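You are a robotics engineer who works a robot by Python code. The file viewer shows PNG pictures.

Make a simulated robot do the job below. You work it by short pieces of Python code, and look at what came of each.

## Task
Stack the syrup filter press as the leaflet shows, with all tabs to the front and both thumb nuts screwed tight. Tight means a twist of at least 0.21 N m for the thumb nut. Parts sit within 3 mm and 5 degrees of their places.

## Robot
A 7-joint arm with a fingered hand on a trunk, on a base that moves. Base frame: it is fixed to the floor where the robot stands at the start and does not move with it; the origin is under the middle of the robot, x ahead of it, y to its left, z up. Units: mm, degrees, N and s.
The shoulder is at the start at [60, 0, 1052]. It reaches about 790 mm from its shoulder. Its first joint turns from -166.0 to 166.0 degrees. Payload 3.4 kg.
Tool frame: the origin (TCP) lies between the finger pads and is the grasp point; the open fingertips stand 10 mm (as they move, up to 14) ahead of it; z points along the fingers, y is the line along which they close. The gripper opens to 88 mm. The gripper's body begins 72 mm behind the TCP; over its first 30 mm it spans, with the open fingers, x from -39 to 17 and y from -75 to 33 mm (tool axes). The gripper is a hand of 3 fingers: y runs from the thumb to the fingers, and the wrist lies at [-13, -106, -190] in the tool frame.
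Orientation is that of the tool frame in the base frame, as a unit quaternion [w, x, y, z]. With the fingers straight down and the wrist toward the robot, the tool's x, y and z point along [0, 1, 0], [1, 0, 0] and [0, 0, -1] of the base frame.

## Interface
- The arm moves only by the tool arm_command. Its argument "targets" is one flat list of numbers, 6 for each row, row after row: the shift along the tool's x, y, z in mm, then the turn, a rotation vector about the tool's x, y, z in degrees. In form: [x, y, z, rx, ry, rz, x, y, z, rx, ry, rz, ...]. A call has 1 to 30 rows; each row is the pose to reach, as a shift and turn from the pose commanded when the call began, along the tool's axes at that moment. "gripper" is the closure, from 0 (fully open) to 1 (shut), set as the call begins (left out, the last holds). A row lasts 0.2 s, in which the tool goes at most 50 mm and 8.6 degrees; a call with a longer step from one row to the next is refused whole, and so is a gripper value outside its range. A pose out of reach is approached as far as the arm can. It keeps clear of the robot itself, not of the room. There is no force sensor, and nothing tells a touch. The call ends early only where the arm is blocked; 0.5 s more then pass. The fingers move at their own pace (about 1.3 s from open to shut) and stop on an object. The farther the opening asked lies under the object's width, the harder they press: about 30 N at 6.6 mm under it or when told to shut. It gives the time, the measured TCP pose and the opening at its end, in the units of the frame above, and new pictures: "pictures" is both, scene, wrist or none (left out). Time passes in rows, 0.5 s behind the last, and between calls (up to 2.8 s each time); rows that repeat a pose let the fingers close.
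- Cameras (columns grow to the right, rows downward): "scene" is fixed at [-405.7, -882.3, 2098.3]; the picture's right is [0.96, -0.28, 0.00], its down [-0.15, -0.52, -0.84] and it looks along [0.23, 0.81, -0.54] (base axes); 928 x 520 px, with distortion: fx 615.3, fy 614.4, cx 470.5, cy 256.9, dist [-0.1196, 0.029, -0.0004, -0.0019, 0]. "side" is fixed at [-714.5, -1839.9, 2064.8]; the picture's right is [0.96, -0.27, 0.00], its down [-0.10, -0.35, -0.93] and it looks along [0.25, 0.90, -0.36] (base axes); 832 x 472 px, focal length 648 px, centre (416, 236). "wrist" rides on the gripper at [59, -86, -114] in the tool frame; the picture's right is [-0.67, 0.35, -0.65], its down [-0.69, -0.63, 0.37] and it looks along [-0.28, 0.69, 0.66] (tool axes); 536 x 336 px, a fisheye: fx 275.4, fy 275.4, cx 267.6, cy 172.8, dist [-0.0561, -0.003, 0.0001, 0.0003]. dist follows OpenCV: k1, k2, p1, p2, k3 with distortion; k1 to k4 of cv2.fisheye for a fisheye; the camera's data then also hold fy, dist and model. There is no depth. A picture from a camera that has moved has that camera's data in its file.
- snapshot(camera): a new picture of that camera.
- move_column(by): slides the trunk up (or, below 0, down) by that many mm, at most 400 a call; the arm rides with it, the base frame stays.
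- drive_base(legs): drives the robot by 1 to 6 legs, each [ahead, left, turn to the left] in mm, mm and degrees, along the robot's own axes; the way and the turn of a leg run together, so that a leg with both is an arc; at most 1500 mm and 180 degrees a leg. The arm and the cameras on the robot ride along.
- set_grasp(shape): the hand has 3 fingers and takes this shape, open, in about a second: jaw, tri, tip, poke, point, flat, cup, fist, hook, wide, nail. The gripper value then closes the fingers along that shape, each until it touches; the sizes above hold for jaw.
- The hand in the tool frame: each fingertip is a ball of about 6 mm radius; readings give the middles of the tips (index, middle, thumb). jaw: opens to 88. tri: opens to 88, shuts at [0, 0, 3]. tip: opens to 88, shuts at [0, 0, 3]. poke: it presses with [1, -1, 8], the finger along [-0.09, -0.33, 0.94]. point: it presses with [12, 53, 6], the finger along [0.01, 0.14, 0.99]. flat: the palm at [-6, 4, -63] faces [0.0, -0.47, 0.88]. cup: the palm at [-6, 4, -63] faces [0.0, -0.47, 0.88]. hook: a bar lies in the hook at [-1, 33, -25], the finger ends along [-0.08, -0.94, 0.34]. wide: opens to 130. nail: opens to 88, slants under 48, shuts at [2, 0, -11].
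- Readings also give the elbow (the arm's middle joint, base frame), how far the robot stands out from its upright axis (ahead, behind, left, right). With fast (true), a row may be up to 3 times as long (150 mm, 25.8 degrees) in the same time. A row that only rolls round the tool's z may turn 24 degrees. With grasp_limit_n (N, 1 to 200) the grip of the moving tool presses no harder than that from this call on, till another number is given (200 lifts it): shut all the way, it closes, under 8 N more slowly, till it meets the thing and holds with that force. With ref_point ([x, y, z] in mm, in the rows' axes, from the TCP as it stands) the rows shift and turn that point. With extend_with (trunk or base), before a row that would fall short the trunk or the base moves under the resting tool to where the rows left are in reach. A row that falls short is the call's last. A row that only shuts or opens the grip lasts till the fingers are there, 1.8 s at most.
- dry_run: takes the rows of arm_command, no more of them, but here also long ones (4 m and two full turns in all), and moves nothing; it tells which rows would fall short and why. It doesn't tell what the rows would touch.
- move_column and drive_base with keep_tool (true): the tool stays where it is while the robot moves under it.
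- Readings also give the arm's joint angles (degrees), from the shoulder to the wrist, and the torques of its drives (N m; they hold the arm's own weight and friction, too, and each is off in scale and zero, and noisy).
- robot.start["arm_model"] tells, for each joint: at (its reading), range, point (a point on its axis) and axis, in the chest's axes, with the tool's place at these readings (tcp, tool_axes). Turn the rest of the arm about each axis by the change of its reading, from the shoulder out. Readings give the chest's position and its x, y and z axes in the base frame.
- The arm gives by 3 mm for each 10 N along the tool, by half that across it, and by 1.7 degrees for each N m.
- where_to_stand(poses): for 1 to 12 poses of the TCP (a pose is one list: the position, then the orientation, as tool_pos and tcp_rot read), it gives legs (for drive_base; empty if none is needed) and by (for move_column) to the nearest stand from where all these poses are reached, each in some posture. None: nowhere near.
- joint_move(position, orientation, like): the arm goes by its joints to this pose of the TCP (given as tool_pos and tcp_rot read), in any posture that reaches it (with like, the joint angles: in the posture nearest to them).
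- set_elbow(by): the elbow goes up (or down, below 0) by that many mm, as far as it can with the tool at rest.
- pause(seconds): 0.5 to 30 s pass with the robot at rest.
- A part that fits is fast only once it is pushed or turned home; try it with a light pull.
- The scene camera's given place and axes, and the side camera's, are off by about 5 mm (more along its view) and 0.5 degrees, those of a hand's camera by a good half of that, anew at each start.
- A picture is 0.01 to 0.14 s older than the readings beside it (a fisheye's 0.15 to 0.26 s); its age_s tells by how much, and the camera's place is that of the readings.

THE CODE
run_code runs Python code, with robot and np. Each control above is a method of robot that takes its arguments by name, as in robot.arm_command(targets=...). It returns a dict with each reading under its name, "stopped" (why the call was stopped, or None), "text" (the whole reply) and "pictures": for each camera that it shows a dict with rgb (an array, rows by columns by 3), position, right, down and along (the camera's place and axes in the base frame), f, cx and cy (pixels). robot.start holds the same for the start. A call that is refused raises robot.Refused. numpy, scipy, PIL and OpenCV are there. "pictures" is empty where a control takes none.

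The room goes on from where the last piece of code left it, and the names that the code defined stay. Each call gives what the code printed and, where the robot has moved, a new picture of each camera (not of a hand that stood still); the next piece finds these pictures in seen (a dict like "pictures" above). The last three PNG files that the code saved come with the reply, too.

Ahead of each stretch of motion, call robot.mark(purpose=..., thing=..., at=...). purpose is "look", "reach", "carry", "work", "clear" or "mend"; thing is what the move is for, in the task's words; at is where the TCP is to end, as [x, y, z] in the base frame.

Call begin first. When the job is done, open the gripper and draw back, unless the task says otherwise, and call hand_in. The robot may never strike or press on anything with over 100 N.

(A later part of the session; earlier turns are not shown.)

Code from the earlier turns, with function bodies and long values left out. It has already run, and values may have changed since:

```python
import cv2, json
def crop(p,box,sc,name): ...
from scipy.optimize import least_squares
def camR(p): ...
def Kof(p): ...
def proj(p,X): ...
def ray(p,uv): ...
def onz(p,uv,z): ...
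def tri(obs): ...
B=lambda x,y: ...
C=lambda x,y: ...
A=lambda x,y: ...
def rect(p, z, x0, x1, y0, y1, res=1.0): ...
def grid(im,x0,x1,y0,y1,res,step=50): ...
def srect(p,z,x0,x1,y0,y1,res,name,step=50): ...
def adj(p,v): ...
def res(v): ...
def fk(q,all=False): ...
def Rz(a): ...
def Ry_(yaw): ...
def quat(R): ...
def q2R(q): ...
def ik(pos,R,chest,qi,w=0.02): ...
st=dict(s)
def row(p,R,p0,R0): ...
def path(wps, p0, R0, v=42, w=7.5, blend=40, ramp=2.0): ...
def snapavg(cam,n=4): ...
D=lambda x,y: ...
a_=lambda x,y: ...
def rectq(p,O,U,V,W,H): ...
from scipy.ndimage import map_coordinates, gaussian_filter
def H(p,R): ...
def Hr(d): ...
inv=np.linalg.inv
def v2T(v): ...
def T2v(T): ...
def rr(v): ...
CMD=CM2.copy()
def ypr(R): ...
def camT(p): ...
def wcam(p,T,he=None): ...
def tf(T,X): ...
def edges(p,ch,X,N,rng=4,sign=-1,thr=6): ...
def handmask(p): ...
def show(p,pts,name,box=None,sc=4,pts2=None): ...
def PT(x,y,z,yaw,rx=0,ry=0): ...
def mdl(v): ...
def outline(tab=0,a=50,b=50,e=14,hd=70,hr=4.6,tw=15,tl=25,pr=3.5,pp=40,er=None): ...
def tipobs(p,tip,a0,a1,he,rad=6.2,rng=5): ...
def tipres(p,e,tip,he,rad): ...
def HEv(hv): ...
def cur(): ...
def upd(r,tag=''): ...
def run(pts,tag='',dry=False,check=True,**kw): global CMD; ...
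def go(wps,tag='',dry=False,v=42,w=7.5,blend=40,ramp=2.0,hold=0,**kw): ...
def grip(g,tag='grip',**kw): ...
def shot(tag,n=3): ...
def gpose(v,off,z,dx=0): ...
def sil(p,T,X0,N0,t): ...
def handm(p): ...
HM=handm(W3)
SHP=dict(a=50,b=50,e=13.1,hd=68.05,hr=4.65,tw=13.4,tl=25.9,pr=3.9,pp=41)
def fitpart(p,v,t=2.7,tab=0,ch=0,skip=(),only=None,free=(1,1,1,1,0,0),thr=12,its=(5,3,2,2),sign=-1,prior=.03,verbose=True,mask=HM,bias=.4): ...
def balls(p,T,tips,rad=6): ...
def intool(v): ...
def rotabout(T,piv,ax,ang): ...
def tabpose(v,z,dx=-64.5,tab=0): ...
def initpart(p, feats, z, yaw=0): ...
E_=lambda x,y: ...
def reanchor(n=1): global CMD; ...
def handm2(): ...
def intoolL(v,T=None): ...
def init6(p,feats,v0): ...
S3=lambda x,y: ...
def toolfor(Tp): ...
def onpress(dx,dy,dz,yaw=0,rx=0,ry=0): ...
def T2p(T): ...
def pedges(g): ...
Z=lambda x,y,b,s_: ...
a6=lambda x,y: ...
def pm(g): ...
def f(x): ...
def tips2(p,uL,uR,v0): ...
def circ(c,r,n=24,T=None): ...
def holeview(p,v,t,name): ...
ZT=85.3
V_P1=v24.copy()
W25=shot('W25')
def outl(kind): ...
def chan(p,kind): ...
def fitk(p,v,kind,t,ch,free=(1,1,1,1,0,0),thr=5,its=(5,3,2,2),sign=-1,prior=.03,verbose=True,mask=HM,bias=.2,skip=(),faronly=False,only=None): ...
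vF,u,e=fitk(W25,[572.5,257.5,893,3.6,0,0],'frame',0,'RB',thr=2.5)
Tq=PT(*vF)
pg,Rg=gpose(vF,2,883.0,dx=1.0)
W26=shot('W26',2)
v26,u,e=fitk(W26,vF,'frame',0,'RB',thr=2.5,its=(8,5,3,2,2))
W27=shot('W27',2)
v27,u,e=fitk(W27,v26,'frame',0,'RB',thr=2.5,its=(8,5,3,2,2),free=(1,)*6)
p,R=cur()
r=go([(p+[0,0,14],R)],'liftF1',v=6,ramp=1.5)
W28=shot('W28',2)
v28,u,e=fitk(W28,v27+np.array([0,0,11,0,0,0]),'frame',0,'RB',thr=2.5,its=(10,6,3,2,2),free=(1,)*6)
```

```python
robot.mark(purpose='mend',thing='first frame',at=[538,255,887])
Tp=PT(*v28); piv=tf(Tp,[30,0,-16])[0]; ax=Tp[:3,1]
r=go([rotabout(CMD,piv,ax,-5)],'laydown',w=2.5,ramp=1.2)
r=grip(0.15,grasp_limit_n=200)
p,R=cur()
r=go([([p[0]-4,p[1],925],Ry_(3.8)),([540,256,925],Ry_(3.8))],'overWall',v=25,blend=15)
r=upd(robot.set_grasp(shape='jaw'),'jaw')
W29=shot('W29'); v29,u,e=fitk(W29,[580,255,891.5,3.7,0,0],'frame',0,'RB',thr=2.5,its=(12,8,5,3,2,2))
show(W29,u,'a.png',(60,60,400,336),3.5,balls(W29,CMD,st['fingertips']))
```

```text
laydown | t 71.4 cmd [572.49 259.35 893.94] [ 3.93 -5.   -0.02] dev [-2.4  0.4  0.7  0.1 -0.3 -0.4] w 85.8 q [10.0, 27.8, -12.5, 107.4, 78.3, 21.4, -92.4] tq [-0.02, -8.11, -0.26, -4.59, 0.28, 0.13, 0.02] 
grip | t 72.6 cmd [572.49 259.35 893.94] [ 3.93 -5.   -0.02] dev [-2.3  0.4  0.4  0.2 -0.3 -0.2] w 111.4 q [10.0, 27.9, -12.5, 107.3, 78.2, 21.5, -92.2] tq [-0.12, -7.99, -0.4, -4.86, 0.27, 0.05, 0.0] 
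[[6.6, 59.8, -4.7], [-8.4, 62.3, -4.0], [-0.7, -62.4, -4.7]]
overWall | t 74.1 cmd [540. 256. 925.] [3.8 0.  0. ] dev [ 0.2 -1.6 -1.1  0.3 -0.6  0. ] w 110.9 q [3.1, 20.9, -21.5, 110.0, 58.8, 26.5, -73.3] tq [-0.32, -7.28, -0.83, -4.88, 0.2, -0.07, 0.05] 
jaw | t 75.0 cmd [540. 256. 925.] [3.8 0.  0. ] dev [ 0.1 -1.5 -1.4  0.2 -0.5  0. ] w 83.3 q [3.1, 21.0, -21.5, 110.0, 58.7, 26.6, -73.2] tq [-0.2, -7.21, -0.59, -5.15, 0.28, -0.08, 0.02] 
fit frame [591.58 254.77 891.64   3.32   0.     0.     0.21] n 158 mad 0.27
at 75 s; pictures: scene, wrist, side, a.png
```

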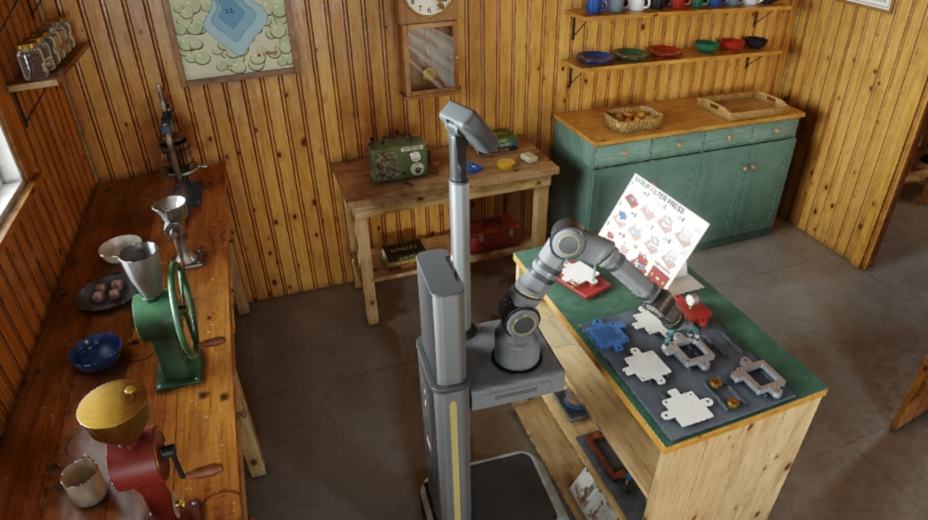

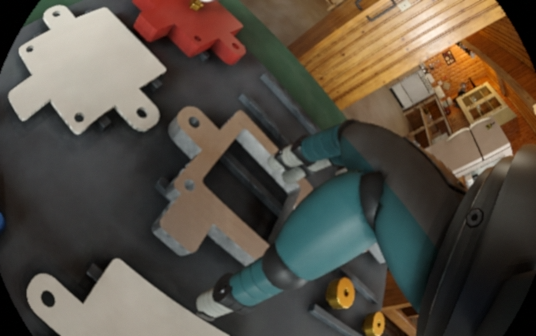

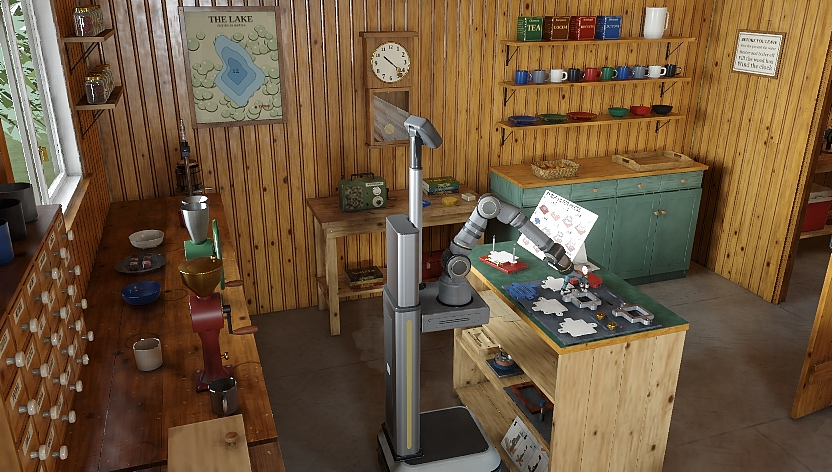

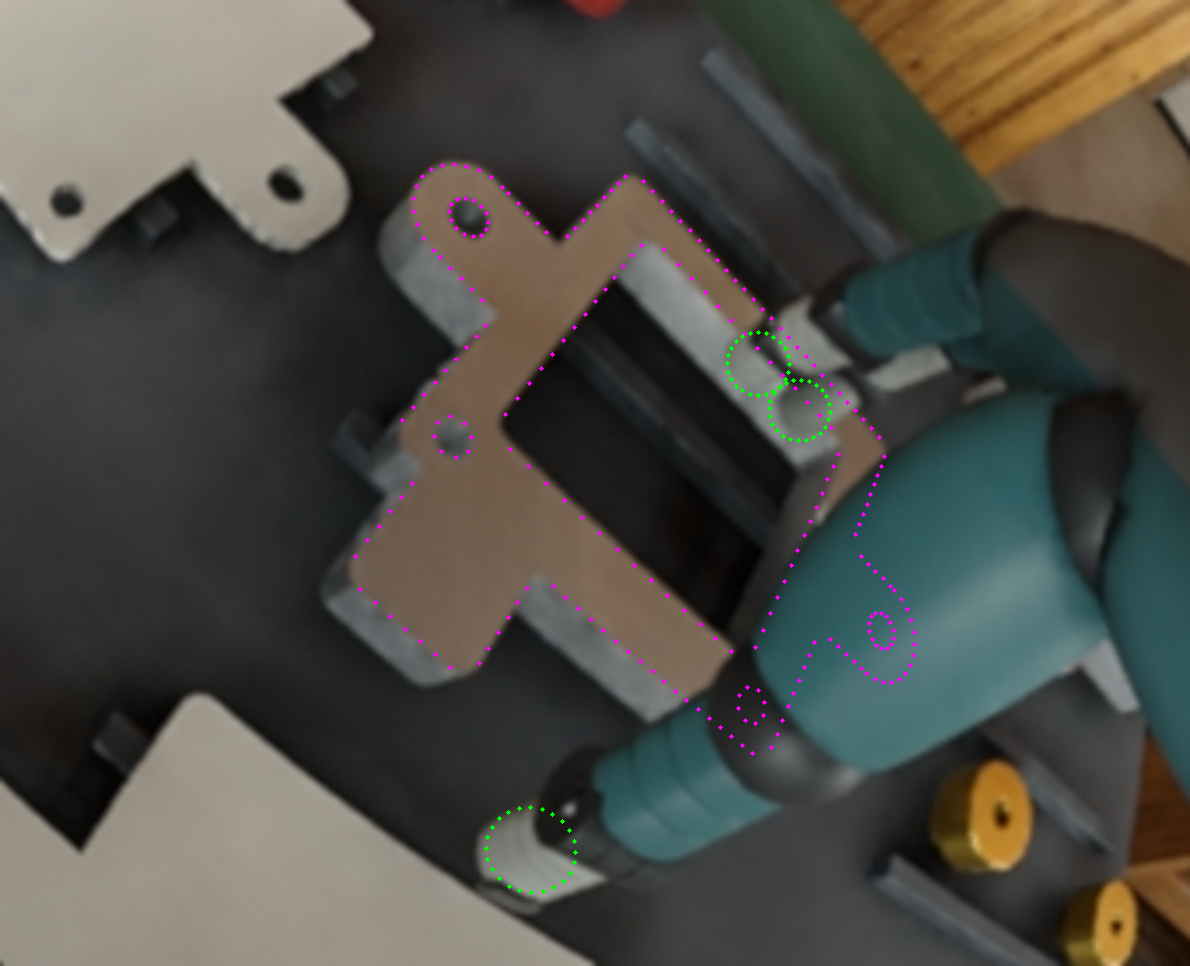

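```python
HM3=np.zeros((336,536),np.uint8); cv2.fillPoly(HM3,[np.array([(222,250),(230,236),(250,236),(268,238),(262,214),(240,205),(245,180),(270,155),(300,134),(350,116),(536,100),(536,336),(415,336),(380,262),(340,275),(310,290),(285,294),(240,285),(224,270)],np.int32)],1); HM3=HM3>0
pg,Rg=gpose(v29,1.5,886.6,dx=-42)
r=go([([pg[0],pg[1],908],Rg),(pg,Rg)],'atWall',v=9,ramp=2,gripper=0.61,blend=8); print(r['fingertips'])
W30=shot('W30',2); v30,u,e=fitk(W30,v29,'frame',0,'RB',thr=2.5,its=(8,5,3,2,2),mask=HM3); print(intool(v30))
show(W30,u,'a.png',(100,60,400,336),3.5,balls(W30,CMD,st['fingertips']))
```

```text
atWall | t 76.7 cmd [549.57 253.84 886.6 ] [3.32 0.   0.  ] dev [-1.8 -1.3 -1.5  0.2 -0.5 -0.2] w 34.8 q [8.0, 27.2, -15.9, 108.8, 68.3, 22.9, -82.9] tq [0.22, -7.57, -0.32, -4.53, 0.38, -0.04, 0.01] 
[[4.3, 23.0, 3.0], [-9.5, 22.2, 2.3], [-0.4, -24.1, 2.5]]
fit frame [591.7  255.08 891.61   3.29   0.     0.     0.2 ] n 125 mad 0.35
[-1.21 42.13 -5.01  0.    0.    0.03]
at 77 s; pictures: scene, wrist, side, a.png
```

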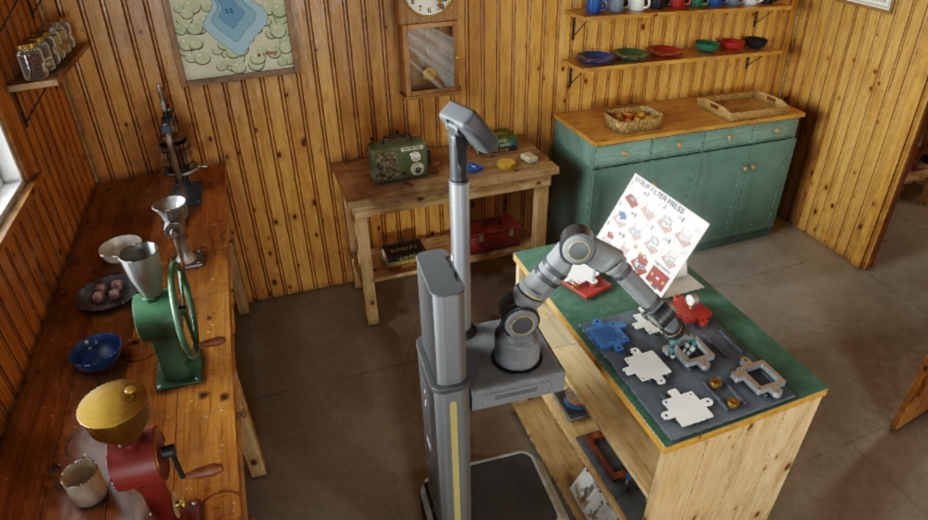

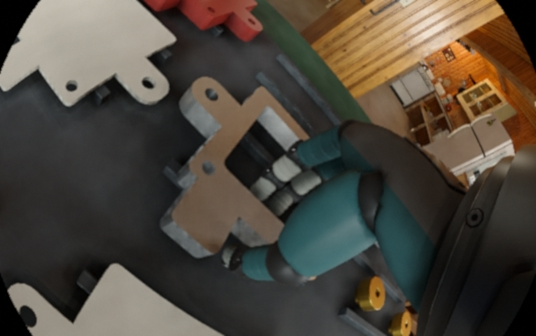

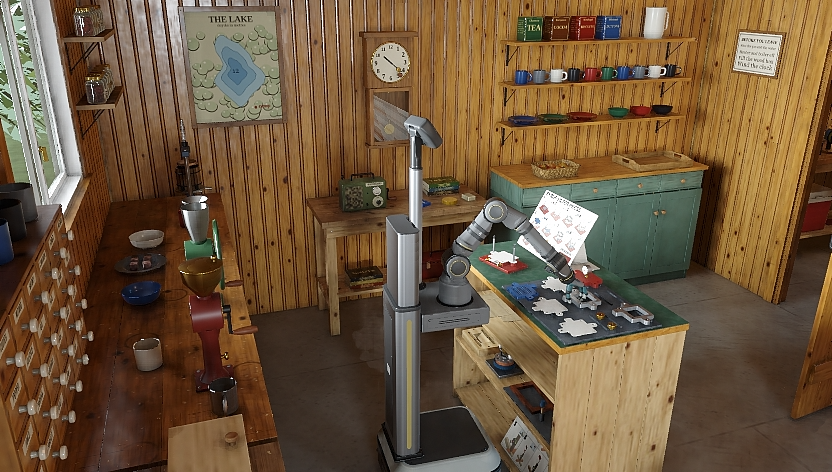

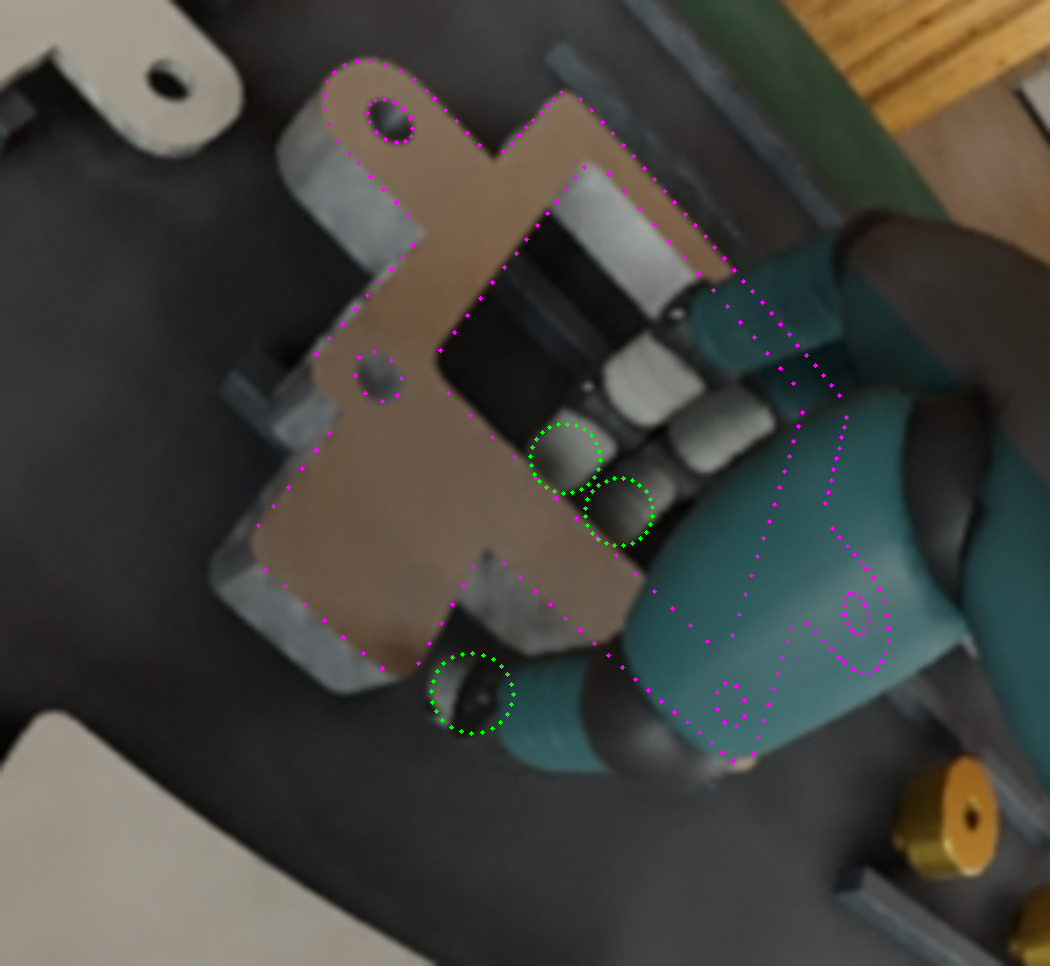

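```python
r=grip(0.92,grasp_limit_n=20)
W31=shot('W31',2); v31,u,e=fitk(W31,v30,'frame',0,'RB',thr=2.5,its=(10,6,3,2,2),mask=HM3,free=(1,)*6); print(intool(v31))
show(W31,u,'a.png',(100,60,400,336),3.5,balls(W31,CMD,st['fingertips']))
```

```text
grip | t 77.9 cmd [549.57 253.84 886.6 ] [3.32 0.   0.  ] dev [-1.8 -1.4 -1.8  0.3 -0.4 -0.2] w 16.4 q [8.0, 27.3, -15.8, 108.8, 68.4, 22.9, -83.0] tq [-0.29, -7.97, -0.45, -5.53, 0.35, 0.03, 0.06] 
[[6.1, 13.3, 3.2], [-10.7, 12.6, 2.7], [-0.6, -10.8, 0.6]]
fit frame [592.16 255.19 893.74   3.2    0.08   0.58   0.23] n 125 mad 0.22
[-1.12 42.6  -7.14  0.58  0.08  0.12]
at 78 s; pictures: scene, wrist, side, a.png
```

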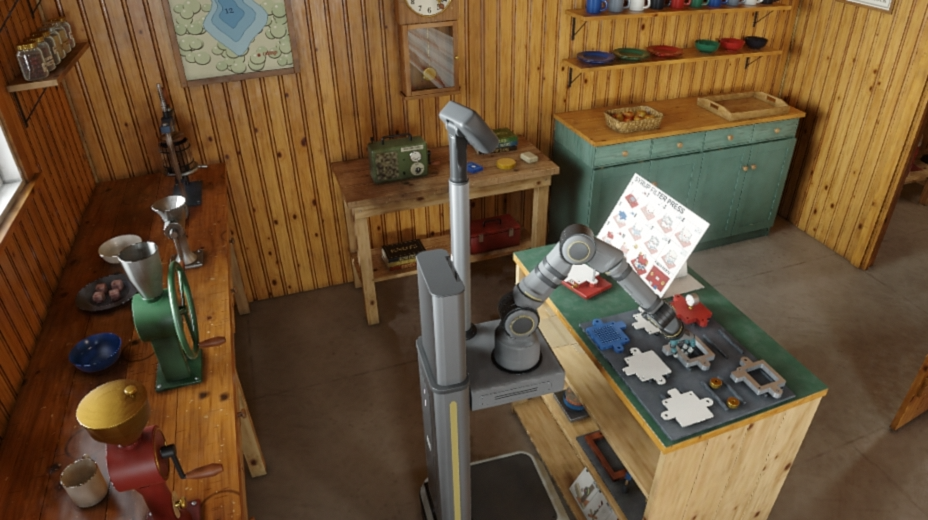

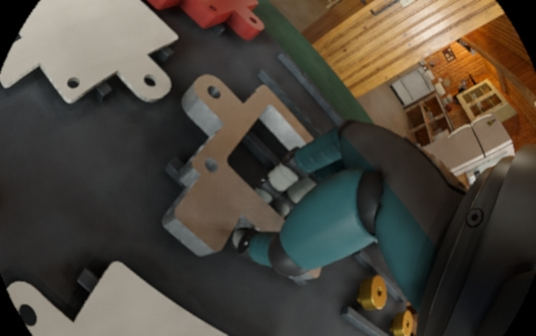

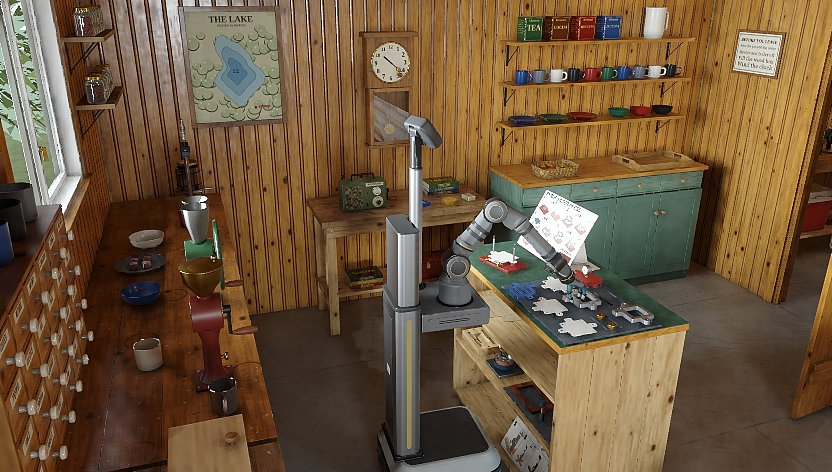

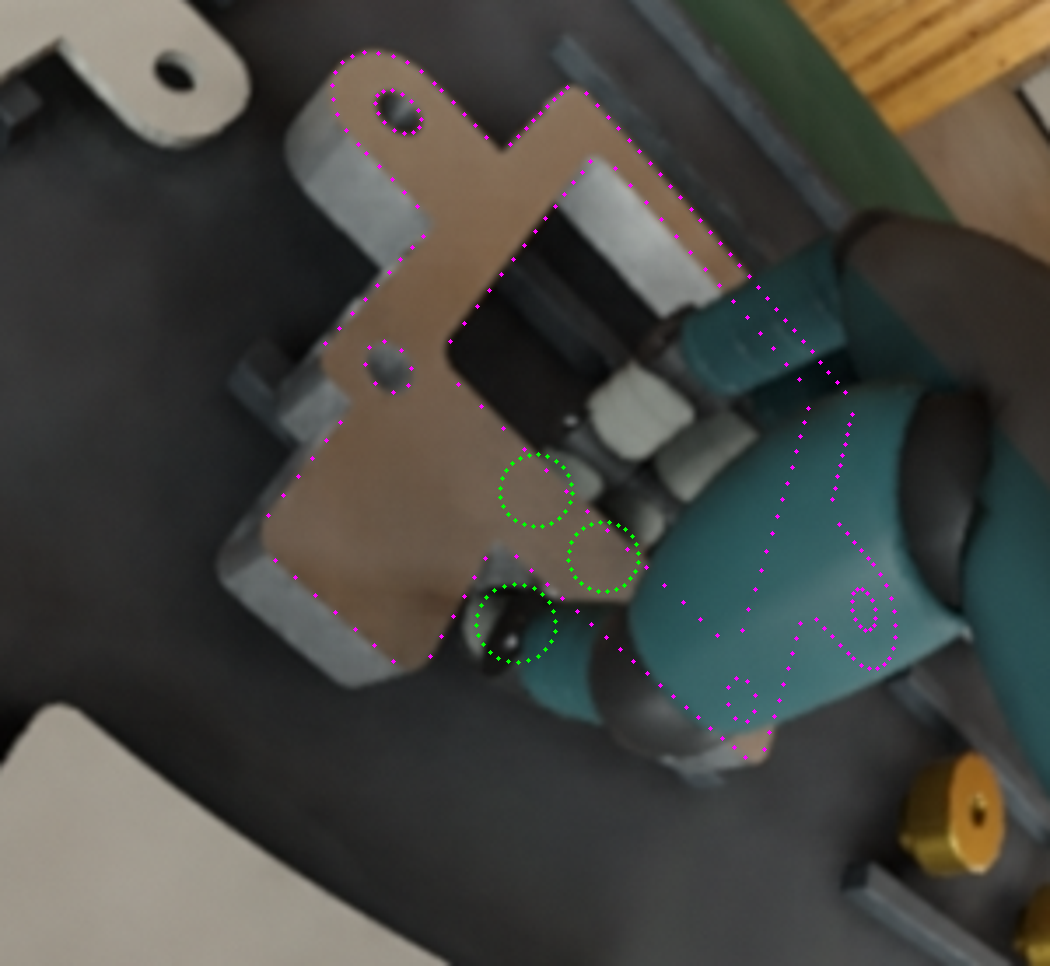

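```python
robot.mark(purpose='carry',thing='first frame',at=[396,712,908])
p,R=cur()
r=go([(p+[0,0,30],R)],'liftF1',v=12,ramp=2); print(r['fingertips'])
W32=shot('W32',2); v32,u,e=fitk(W32,v31+np.array([0,0,29,0,0,0]),'frame',0,'RB',thr=2.5,its=(10,6,3,2,2),mask=HM3,free=(1,)*6); print(intool(v32))
show(W32,u,'a.png',(100,60,400,336),3.5,balls(W32,CMD,st['fingertips']))
```

```text
liftF1 | t 79.4 cmd [549.57 253.84 916.6 ] [3.32 0.   0.  ] dev [-0.3 -2.7 -0.4  0.2 -0.2 -0.1] w 15.7 q [4.1, 23.8, -20.4, 107.5, 59.3, 26.1, -72.8] tq [-0.3, -9.12, -1.01, -6.44, 0.45, -0.15, 0.06] 
[[6.1, 13.3, 3.2], [-11.1, 13.8, 3.3], [-0.6, -10.8, 0.6]]
fit frame [593.8  256.57 918.3    4.76   0.16   6.7    0.25] n 124 mad 0.21
[ 0.16 44.31 -1.7   6.71  0.08 -1.44]
at 79 s; pictures: scene, wrist, side, a.png
```

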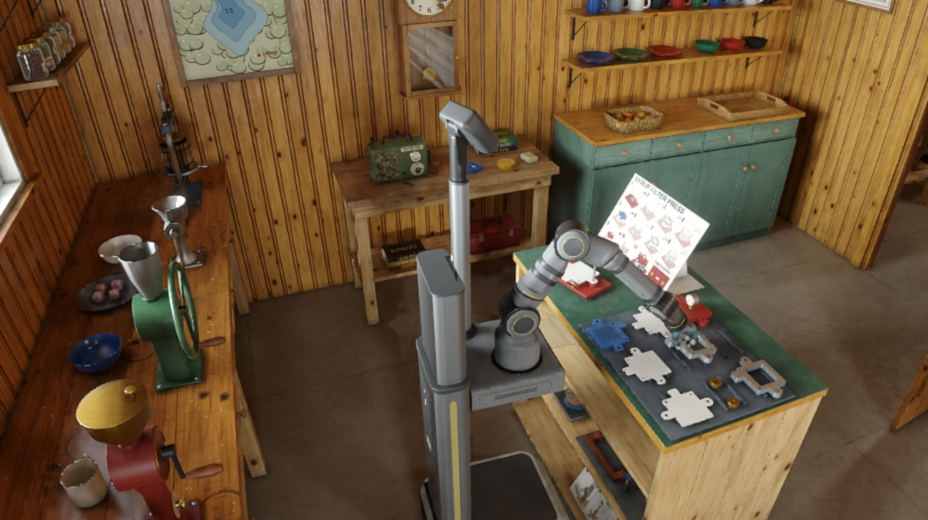

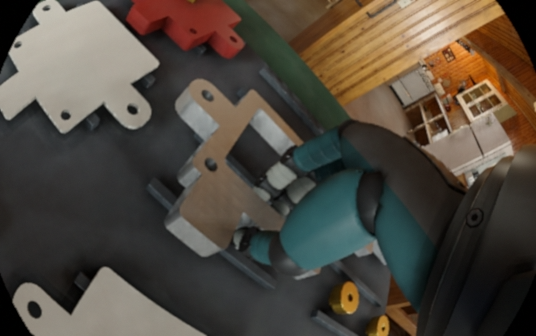

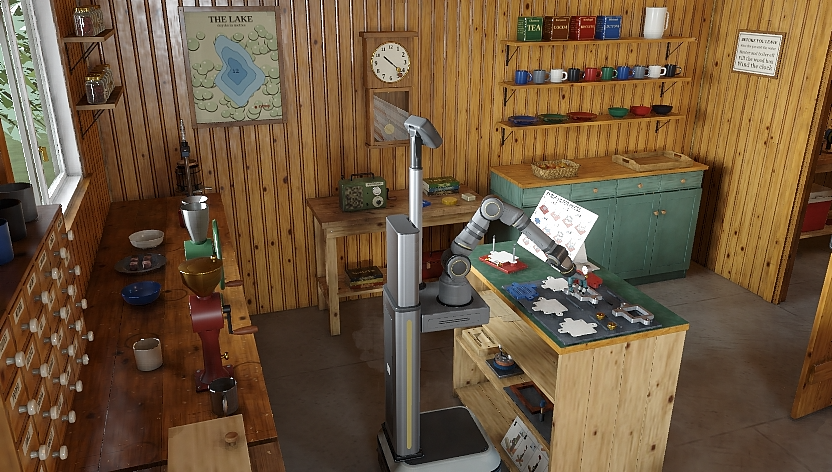

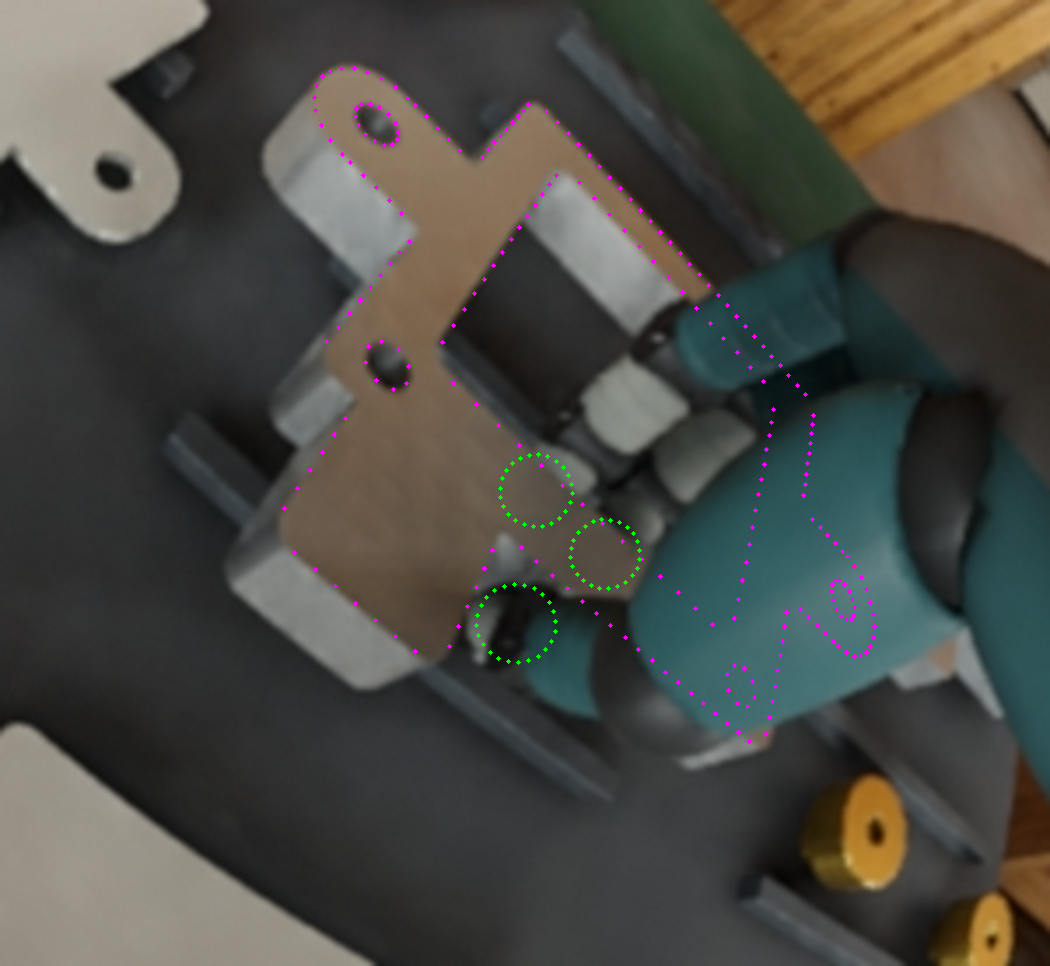

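```python
def poly(kind):
    tab={'paper':0,'cap':0,'frame':27.5,'blue':-27.5}[kind]; tw=13.4 if kind=='paper' else 14
    a=np.radians(np.linspace(0,180,9)); ear=lambda s:[(s*13.1*np.cos(t),s*(68+13.1*np.sin(t))) for t in a]
    P=[(50,-50),(50,50),(13.1,50)]+ear(1)+[(-13.1,50),(-50,50),(-50,tab+tw),(-76,tab+tw),(-76,tab-tw),(-50,tab-tw),(-50,-50),(-13.1,-50)]+ear(-1)+[(13.1,-50)]
    P=np.array(P+[P[0]],float); return np.concatenate([np.linspace(P[i],P[i+1],6,endpoint=False) for i in range(len(P)-1)])
def partmask(p,v,kind,t,dil=5):
    m=np.zeros((336,536),np.uint8); P=poly(kind)
    for z in np.linspace(0,-t,6): cv2.fillPoly(m,[np.round(proj(p,tf(PT(*v),np.c_[P,np.full(len(P),z)]))).astype(np.int32)],1)
    return cv2.dilate(m,np.ones((dil,dil),np.uint8))>0
TF=16.5
TG=inv(CMD)@PT(*v32)
r=go([toolfor(PT(560,300,990,6)),toolfor(PT(470,530,1018,14)),toolfor(onpress(0,-3,ZT+TF+15))],'toPress',v=38,blend=60,ramp=3); print(r['fingertips'])
W33=shot('W33'); v33,u,e=fitk(W33,T2p(CMD@TG),'frame',0,'RB',thr=2.5,its=(12,8,5,3,2,2),mask=HM3,free=(1,)*6); print(intool(v33))
mk=partmask(W33,v33,'frame',TF)|HM3
vs,u2,e2=fitk(W33,V_P1,'paper',3,'Y',thr=10,its=(8,5,3,2,2),mask=mk,skip=['holeL','holeR']); print(vs-V_P1)
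show(W33,u,'a.png',(0,30,400,336),3,e2)
```

```text
toPress | t 83.3 cmd [ 394.55  708.04 1005.34] [18.91 -6.71  0.01] dev [-1.5 -0.2  0.3  0.1 -0.2 -0.4] w 15.1 q [51.1, -21.0, 97.0, 116.4, -6.7, 23.1, 40.2] tq [-0.29, 3.05, -3.53, -6.26, -0.1, -0.75, 0.09] 
[[3.2, 13.3, 3.0], [-9.1, 13.1, 2.7], [-0.6, -10.8, 0.6]]
fit frame [ 435.99  721.37 1009.94   19.01   -1.33    2.77   -0.16] n 89 mad 0.3
[-0.81 43.76  0.51  9.47 -1.34 -0.18]
fit paper [436.6  724.33 899.28  20.22   0.03   0.01   0.53] n 99 mad 0.17
[ 1.99 -0.96  0.86 -0.45  0.    0.  ]
at 83 s; pictures: scene, wrist, side, a.png
```

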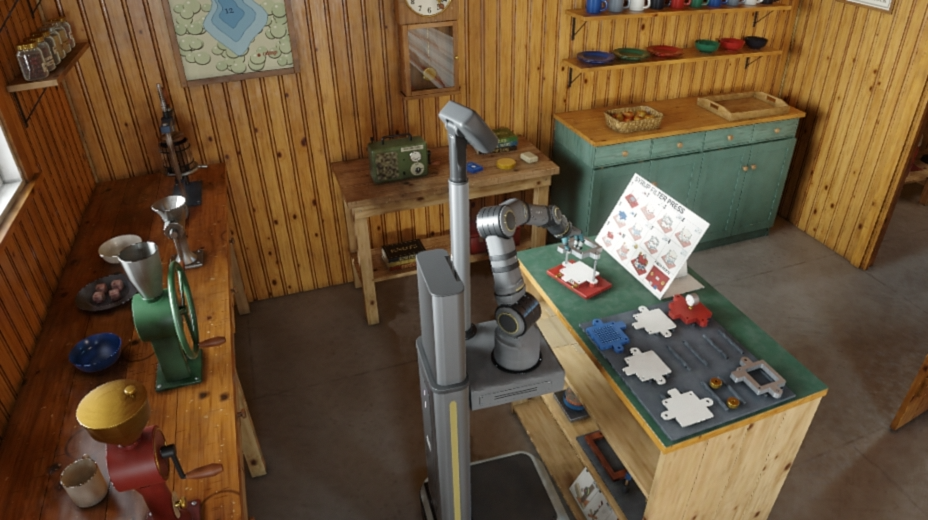

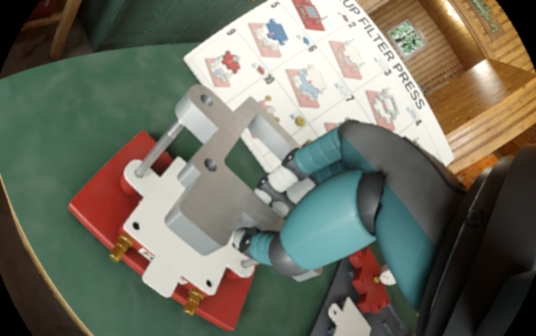

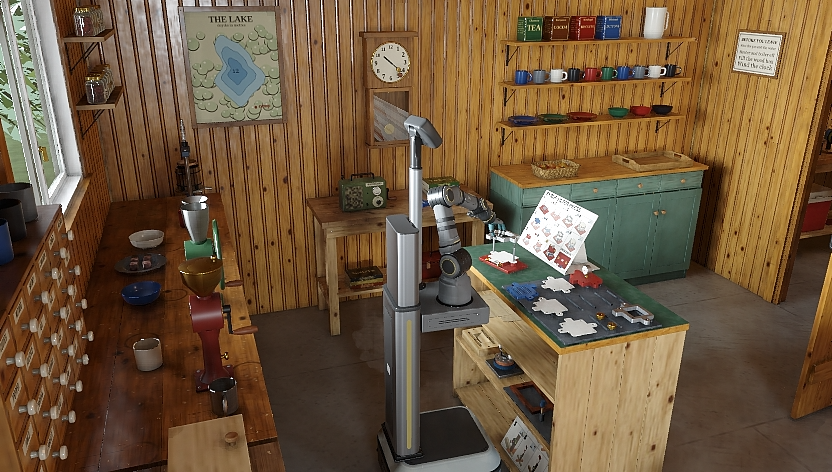

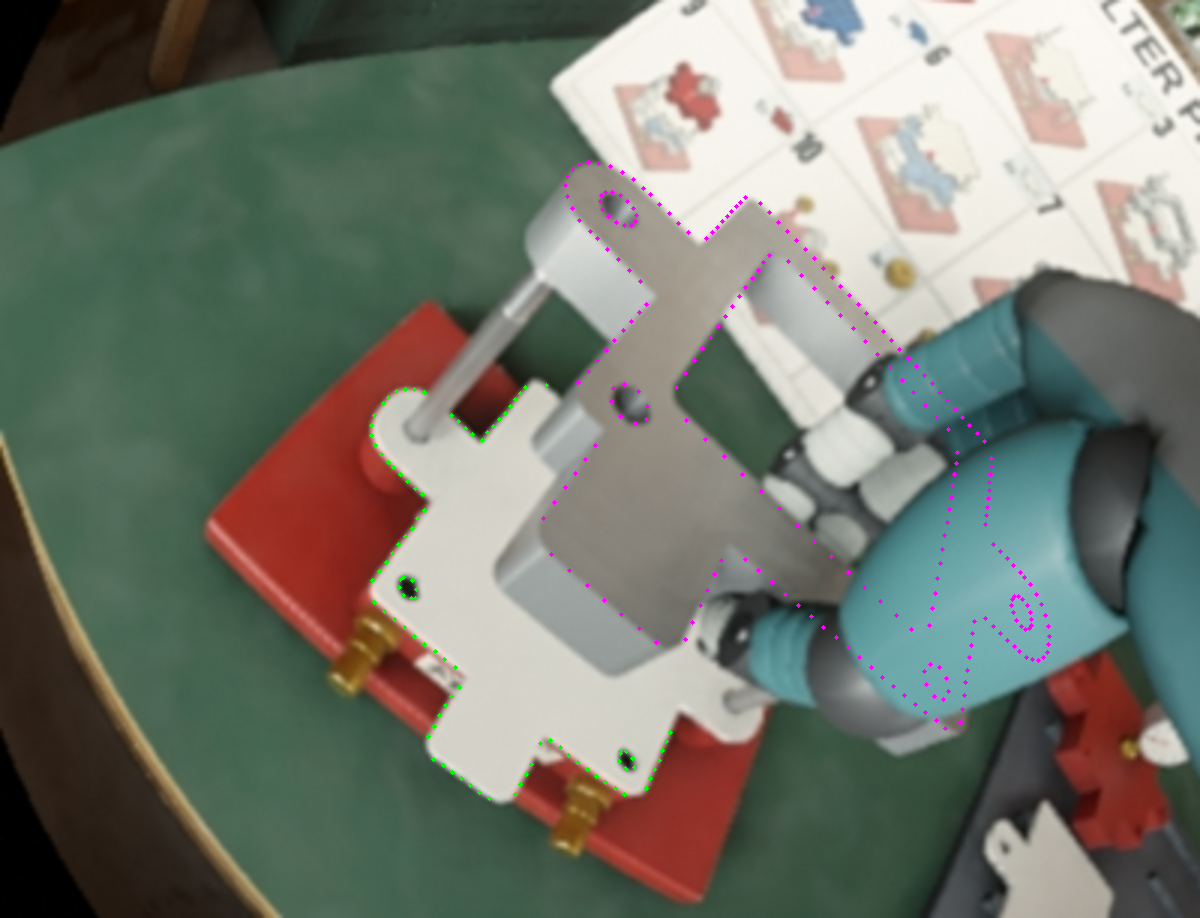

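```python
GEO={'frame':dict(t=16.5,tab=27.5,tw=14,tl=26,wb=38,wf=-34,wy=36,e=13.1,hr=4.65,pr=3.9),'paper':dict(t=3,tab=0,tw=13.4,tl=25.9,e=13.1,hr=4.65,pr=3.9),'blue':dict(t=12,tab=-27.5,tw=14,tl=26,e=13.1,hr=4.65,pr=3.9),'cap':dict(t=14,tab=0,tw=14,tl=26,e=13.1,hr=4.65,pr=3.9)}
def model(g):
    X,N,G=outline(g['tab'],50,50,g['e'],68.05,g['hr'],g['tw'],g['tl'],g['pr'],41)
    if 'wb' in g:
        P=[];Nn=[]
        for k in np.linspace(-30,30,14): P+=[(g['wb'],k,0),(g['wf'],k,0),(2+k,g['wy'],0),(2+k,-g['wy'],0)]; Nn+=[(-1,0,0),(1,0,0),(0,-1,0),(0,1,0)]
        X=np.r_[X,P];N=np.r_[N,Nn];G=np.r_[G,['win']*len(P)]
    return np.r_[X,X-[0,0,g['t']]],np.r_[N,N],np.r_[G,G],np.r_[np.zeros(len(X),bool),np.ones(len(X),bool)]
def inside(g,Q):
    x,y=Q[...,0],Q[...,1]
    m=((abs(x)<50)&(abs(y)<50))|((abs(x)<g['e'])&(abs(y)<68))|(np.hypot(x,abs(y)-68)<g['e'])|((x<0)&(x>-50-g['tl'])&(abs(y-g['tab'])<g['tw']))
    m&=~(np.hypot(x,abs(y)-68.05)<g['hr'])&~(np.hypot(x+41,abs(y)-41)<g['pr'])
    if 'wb' in g: m&=~((x<g['wb'])&(x>g['wf'])&(abs(y)<g['wy']))
    return m
def visible(g,X,N,bot,cam):
    f=((cam-X)*N).sum(1)>0; Q=X+.6*N; s_=np.linspace(0,1,12)[None,:,None]*(g['t']/np.maximum(cam[2]+g['t'],1))
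    R=Q[:,None,:]+(cam-Q)[:,None,:]*s_; occ=inside(g,R).any(1)
    return np.where(bot,f&~occ,True),f
def cedges(p,X,N,rng,thr):
    if 'lab' not in p:
        l=cv2.cvtColor(p['rgb'].astype(np.float32)/255,cv2.COLOR_RGB2Lab).astype(float); l[...,1:]*=1.5; p['lab']=l
    u=proj(p,X); d=proj(p,X+0.3*N)-u; t=proj(p,X+0.3*np.cross(N,[0,0,1.]))-u; n=np.c_[-t[:,1],t[:,0]]; n/=np.linalg.norm(n,axis=1)[:,None]+1e-9; n*=np.sign((n*d).sum(1))[:,None]
    ss=np.arange(-rng-1,rng+1.01,.25); tt=np.c_[-n[:,1],n[:,0]]; pr=0
    for o_ in(-1,0,1):
        S=(u+o_*tt)[:,None,:]+ss[None,:,None]*n[:,None,:]
        pr=pr+np.stack([map_coordinates(p['lab'][...,c],[S[...,1],S[...,0]],order=1,mode='nearest') for c in range(3)],-1)/3
    gv=(pr[:,8:]-pr[:,:-8])/2; g=np.linalg.norm(gv,axis=2); s2=ss[4:-4]
    pk=np.zeros_like(g); pk[:,1:-1]=(g[:,1:-1]>=g[:,:-2])&(g[:,1:-1]>=g[:,2:])
    k=np.argmax(pk*np.sqrt(g)*np.exp(-(s2/rng)**2*.7),1); I=np.arange(len(k))
    wv=np.maximum(g-0.7*g[I,k][:,None],0)*(np.abs(s2[None,:]-s2[k][:,None])<1.1); off=(wv*s2).sum(1)/(wv.sum(1)+1e-9)
    ok=(pk[I,k]>0)&(g[I,k]>thr)&(u[:,0]>3)&(u[:,0]<532)&(u[:,1]>3)&(u[:,1]<332)
    sg=-gv[I,k,0]/(g[I,k]+1e-6)*np.minimum(1,g[I,k]/12)
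    return u+off[:,None]*n,n,ok,sg
def prep(p,v,g,rng,thr,mask,skip):
    X0,N0,G,bot=model(g); T=PT(*v[:6]); vis,f=visible(g,X0,N0,bot,tf(inv(T),p['position'])[0])
    # drop top edges that lie too close to their bottom edge in the picture
    h=len(X0)//2; U=proj(p,tf(T,X0)); e,n,ok,sg=cedges(p,tf(T,X0),N0@T[:3,:3].T,rng,thr)
    sep=np.abs(((U[:h]-U[h:])*n[:h]).sum(1)); close=f[:h]&vis[h:]&(sep<(3.5 if g['t']>5 else 99)); ok[:h]&=~close
    if g['t']>5: ok[h:]&=~(sep<3.5)
    ok&=vis&~np.isin(G,skip)
    if mask is not None: ok&=~mask[np.clip(e[:,1].round().astype(int),0,335),np.clip(e[:,0].round().astype(int),0,535)]
    return e,n,ok,sg,vis
def fit(p,v,kind,free=(1,)*6,its=(8,5,3,2,2),thr=1.5,mask=None,skip=(),prior=.03,verbose=True):
    g=GEO[kind]; X0=model(g)[0]; v=np.r_[np.array(v,float),.25]; v0=v.copy(); fr=np.r_[np.array(free,bool),True]
    for rng in its:
        e,n,ok,sg,vis=prep(p,v,g,rng,thr,mask,skip)
        def f(x):
            u=v.copy(); u[fr]=x; return np.r_[(((proj(p,tf(PT(*u[:6]),X0))-e)*n).sum(1)+u[6]*sg)[ok],(u-v0)[:6]*prior,(u[6]-.25)*3]
        o=least_squares(f,v[fr],loss='cauchy',f_scale=.3 if rng<3 else 1); v[fr]=o.x
    if verbose: print('fit',kind,v,'n',ok.sum(),'mad',np.round(np.median(np.abs(o.fun[:ok.sum()])),2))
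    return v[:6],proj(p,tf(PT(*v[:6]),X0))[vis],e[ok]
def calib(kind,views,keys):
    g=GEO[kind]; x=np.r_[np.concatenate([v for p,v,m in views]),[g[k] for k in keys],.25]; nv=len(views)*6; x0=x.copy()
    for rng in(3,2,2,2):
        gg=lambda x:{**g,**dict(zip(keys,x[nv:-1]))}
        D_=[prep(p,x[6*i:6*i+6],gg(x),rng,1.5,m,()) for i,(p,v,m) in enumerate(views)]
        def f(x):
            X0=model(gg(x))[0]; return np.concatenate([(((proj(views[i][0],tf(PT(*x[6*i:6*i+6]),X0))-e)*n).sum(1)+x[-1]*sg)[ok] for i,(e,n,ok,sg,vis) in enumerate(D_)]+[(x-x0)*.03])
        o=least_squares(f,x,loss='cauchy',f_scale=.3); x=o.x
    print(x[:nv].reshape(-1,6),{k:round(float(a),2) for k,a in zip(keys+['bias'],x[nv:])},np.median(abs(o.fun))); GEO[kind]=gg(x)
calib('frame',[(W25,vF,HM),(W26,v26,HM),(W29,v29,HM),(W32,v32,HM3)],['t','tab','tw','tl','wb','wf','wy','e','hr'])
v33,u,e=fit(W33,v33,'frame',mask=HM3,its=(5,3,2,2)); print(intool(v33))
show(W33,u,'a.png',(150,40,340,260),5,e)
```

```text
[[573.21 257.36 892.37   4.06   0.33   0.38]
 [575.41 253.98 891.39   4.04   0.28   0.45]
 [590.67 254.63 892.41   3.26   0.07   0.67]
 [592.73 256.5  919.2    4.92   0.19   7.08]] {'t': 15.8, 'tab': 28.0, 'tw': 13.95, 'tl': 25.93, 'wb': 37.12, 'wf': -33.09, 'wy': 37.05, 'e': 13.03, 'hr': 4.73, 'bias': 0.53} 0.07669958353340633
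fit frame [ 435.16  720.74 1011.17   18.8    -2.01    2.95    0.31] n 140 mad 0.14
[-1.14 42.93 -0.82  9.66 -2.01 -0.01]
at 83 s; pictures: a.png
```

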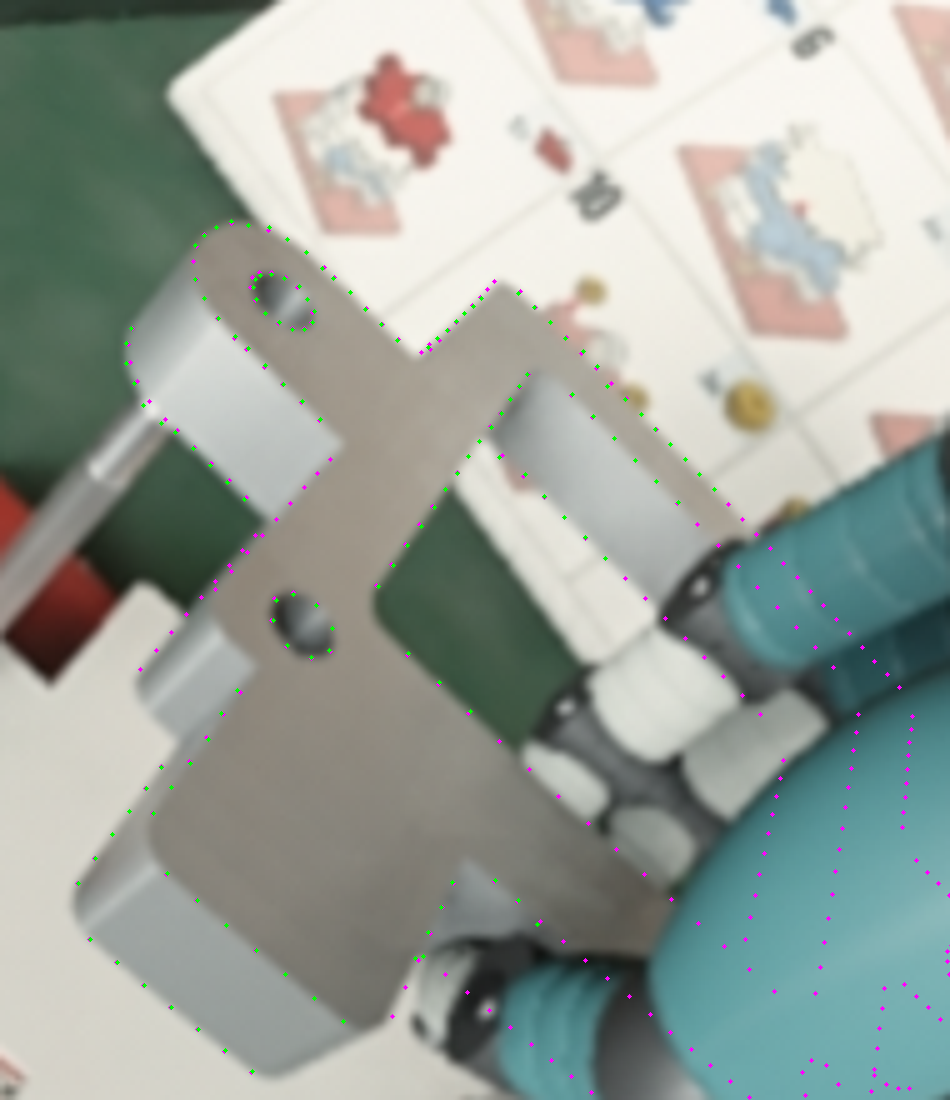

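```python
HM4=np.zeros((336,536),np.uint8); cv2.fillPoly(HM4,[np.array([(228,232),(245,224),(275,229),(280,215),(262,202),(252,190),(257,175),(283,148),(340,120),(536,100),(536,336),(415,336),(378,241),(325,268),(300,275),(285,279),(262,267),(240,259),(228,250)],np.int32)],1); HM4=HM4>0
TF=16; GEO['frame']['t']=15.9
v33,u,e=fit(W33,v33,'frame',mask=HM4,its=(3,2,2)); print(intool(v33))
mk=partmask(W33,v33,'frame',TF)|HM4
vs,u2,e2=fit(W33,vs,'paper',mask=mk,skip=['holeL','holeR'],its=(3,2,2),prior=np.array([.03]*4+[3,3]))
def rodfit(p,T,sg,z0,z1,mask):
    # lateral offset of the rod silhouette (mm, across the line of sight)
    zs=np.linspace(z0,z1,14); Cc=tf(T,np.c_[0*zs,0*zs+sg*68.05,zs]); d=Cc[0]-p['position']; h=np.array([-d[1],d[0],0]); h/=np.linalg.norm(h); out=[]
    for s_ in(1,-1):
        X=Cc+s_*3.9*h; u=proj(p,X); t=proj(p,X+[0,0,.3])-u; n=np.c_[-t[:,1],t[:,0]]; n/=np.linalg.norm(n,axis=1)[:,None]; dd=proj(p,X+h)-u; sc_=(dd*n).sum(1); n*=np.sign(sc_)[:,None]; sc_=abs(sc_)
        cedges(p,X,np.tile(h,(len(X),1)),2,1); ss=np.arange(-5,5.01,.25); S=u[:,None,:]+ss[None,:,None]*n[:,None,:]
        pr=np.stack([map_coordinates(p['lab'][...,c],[S[...,1],S[...,0]],order=1,mode='nearest') for c in (1,2)],-1); g=np.linalg.norm(pr[:,8:]-pr[:,:-8],axis=2)
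        ok=~mask[np.clip(u[:,1].round().astype(int),0,335),np.clip(u[:,0].round().astype(int),0,535)]&(g.max(1)>6)
        out.append(np.median((ss[4:-4][g.argmax(1)]/sc_)[ok]) if ok.any() else np.nan)
    return out,h
REL1=inv(PT(*V_P1[:4]))@PT(435.16,725.1,895.4,20.28)
Tq=PT(*vs)@REL1; print(T2p(Tq),rodfit(W33,Tq,1,25,78,mk))
show(W33,np.r_[u,u2],'a.png',(100,40,340,300),4,proj(W33,np.r_[circ([0,68.05,ZT-13],4,12,Tq),circ([0,68.05,3],4,12,Tq),circ([0,-68.05,3],4,12,Tq)]))
```

```text
fit frame [ 435.35  720.79 1011.01   18.83   -1.96    2.86    0.32] n 147 mad 0.13
[-1.16 43.1  -0.64  9.57 -1.96 -0.04]
fit paper [436.37 724.32 899.3   20.43   0.6    0.52   0.69] n 118 mad 0.13
[436.88 724.15 896.28  20.04   0.59   0.52] ([np.float64(0.7469514293250067), np.float64(-0.19893048821751555)], array([-0.41,  0.91,  0.  ]))
at 83 s; pictures: a.png
```

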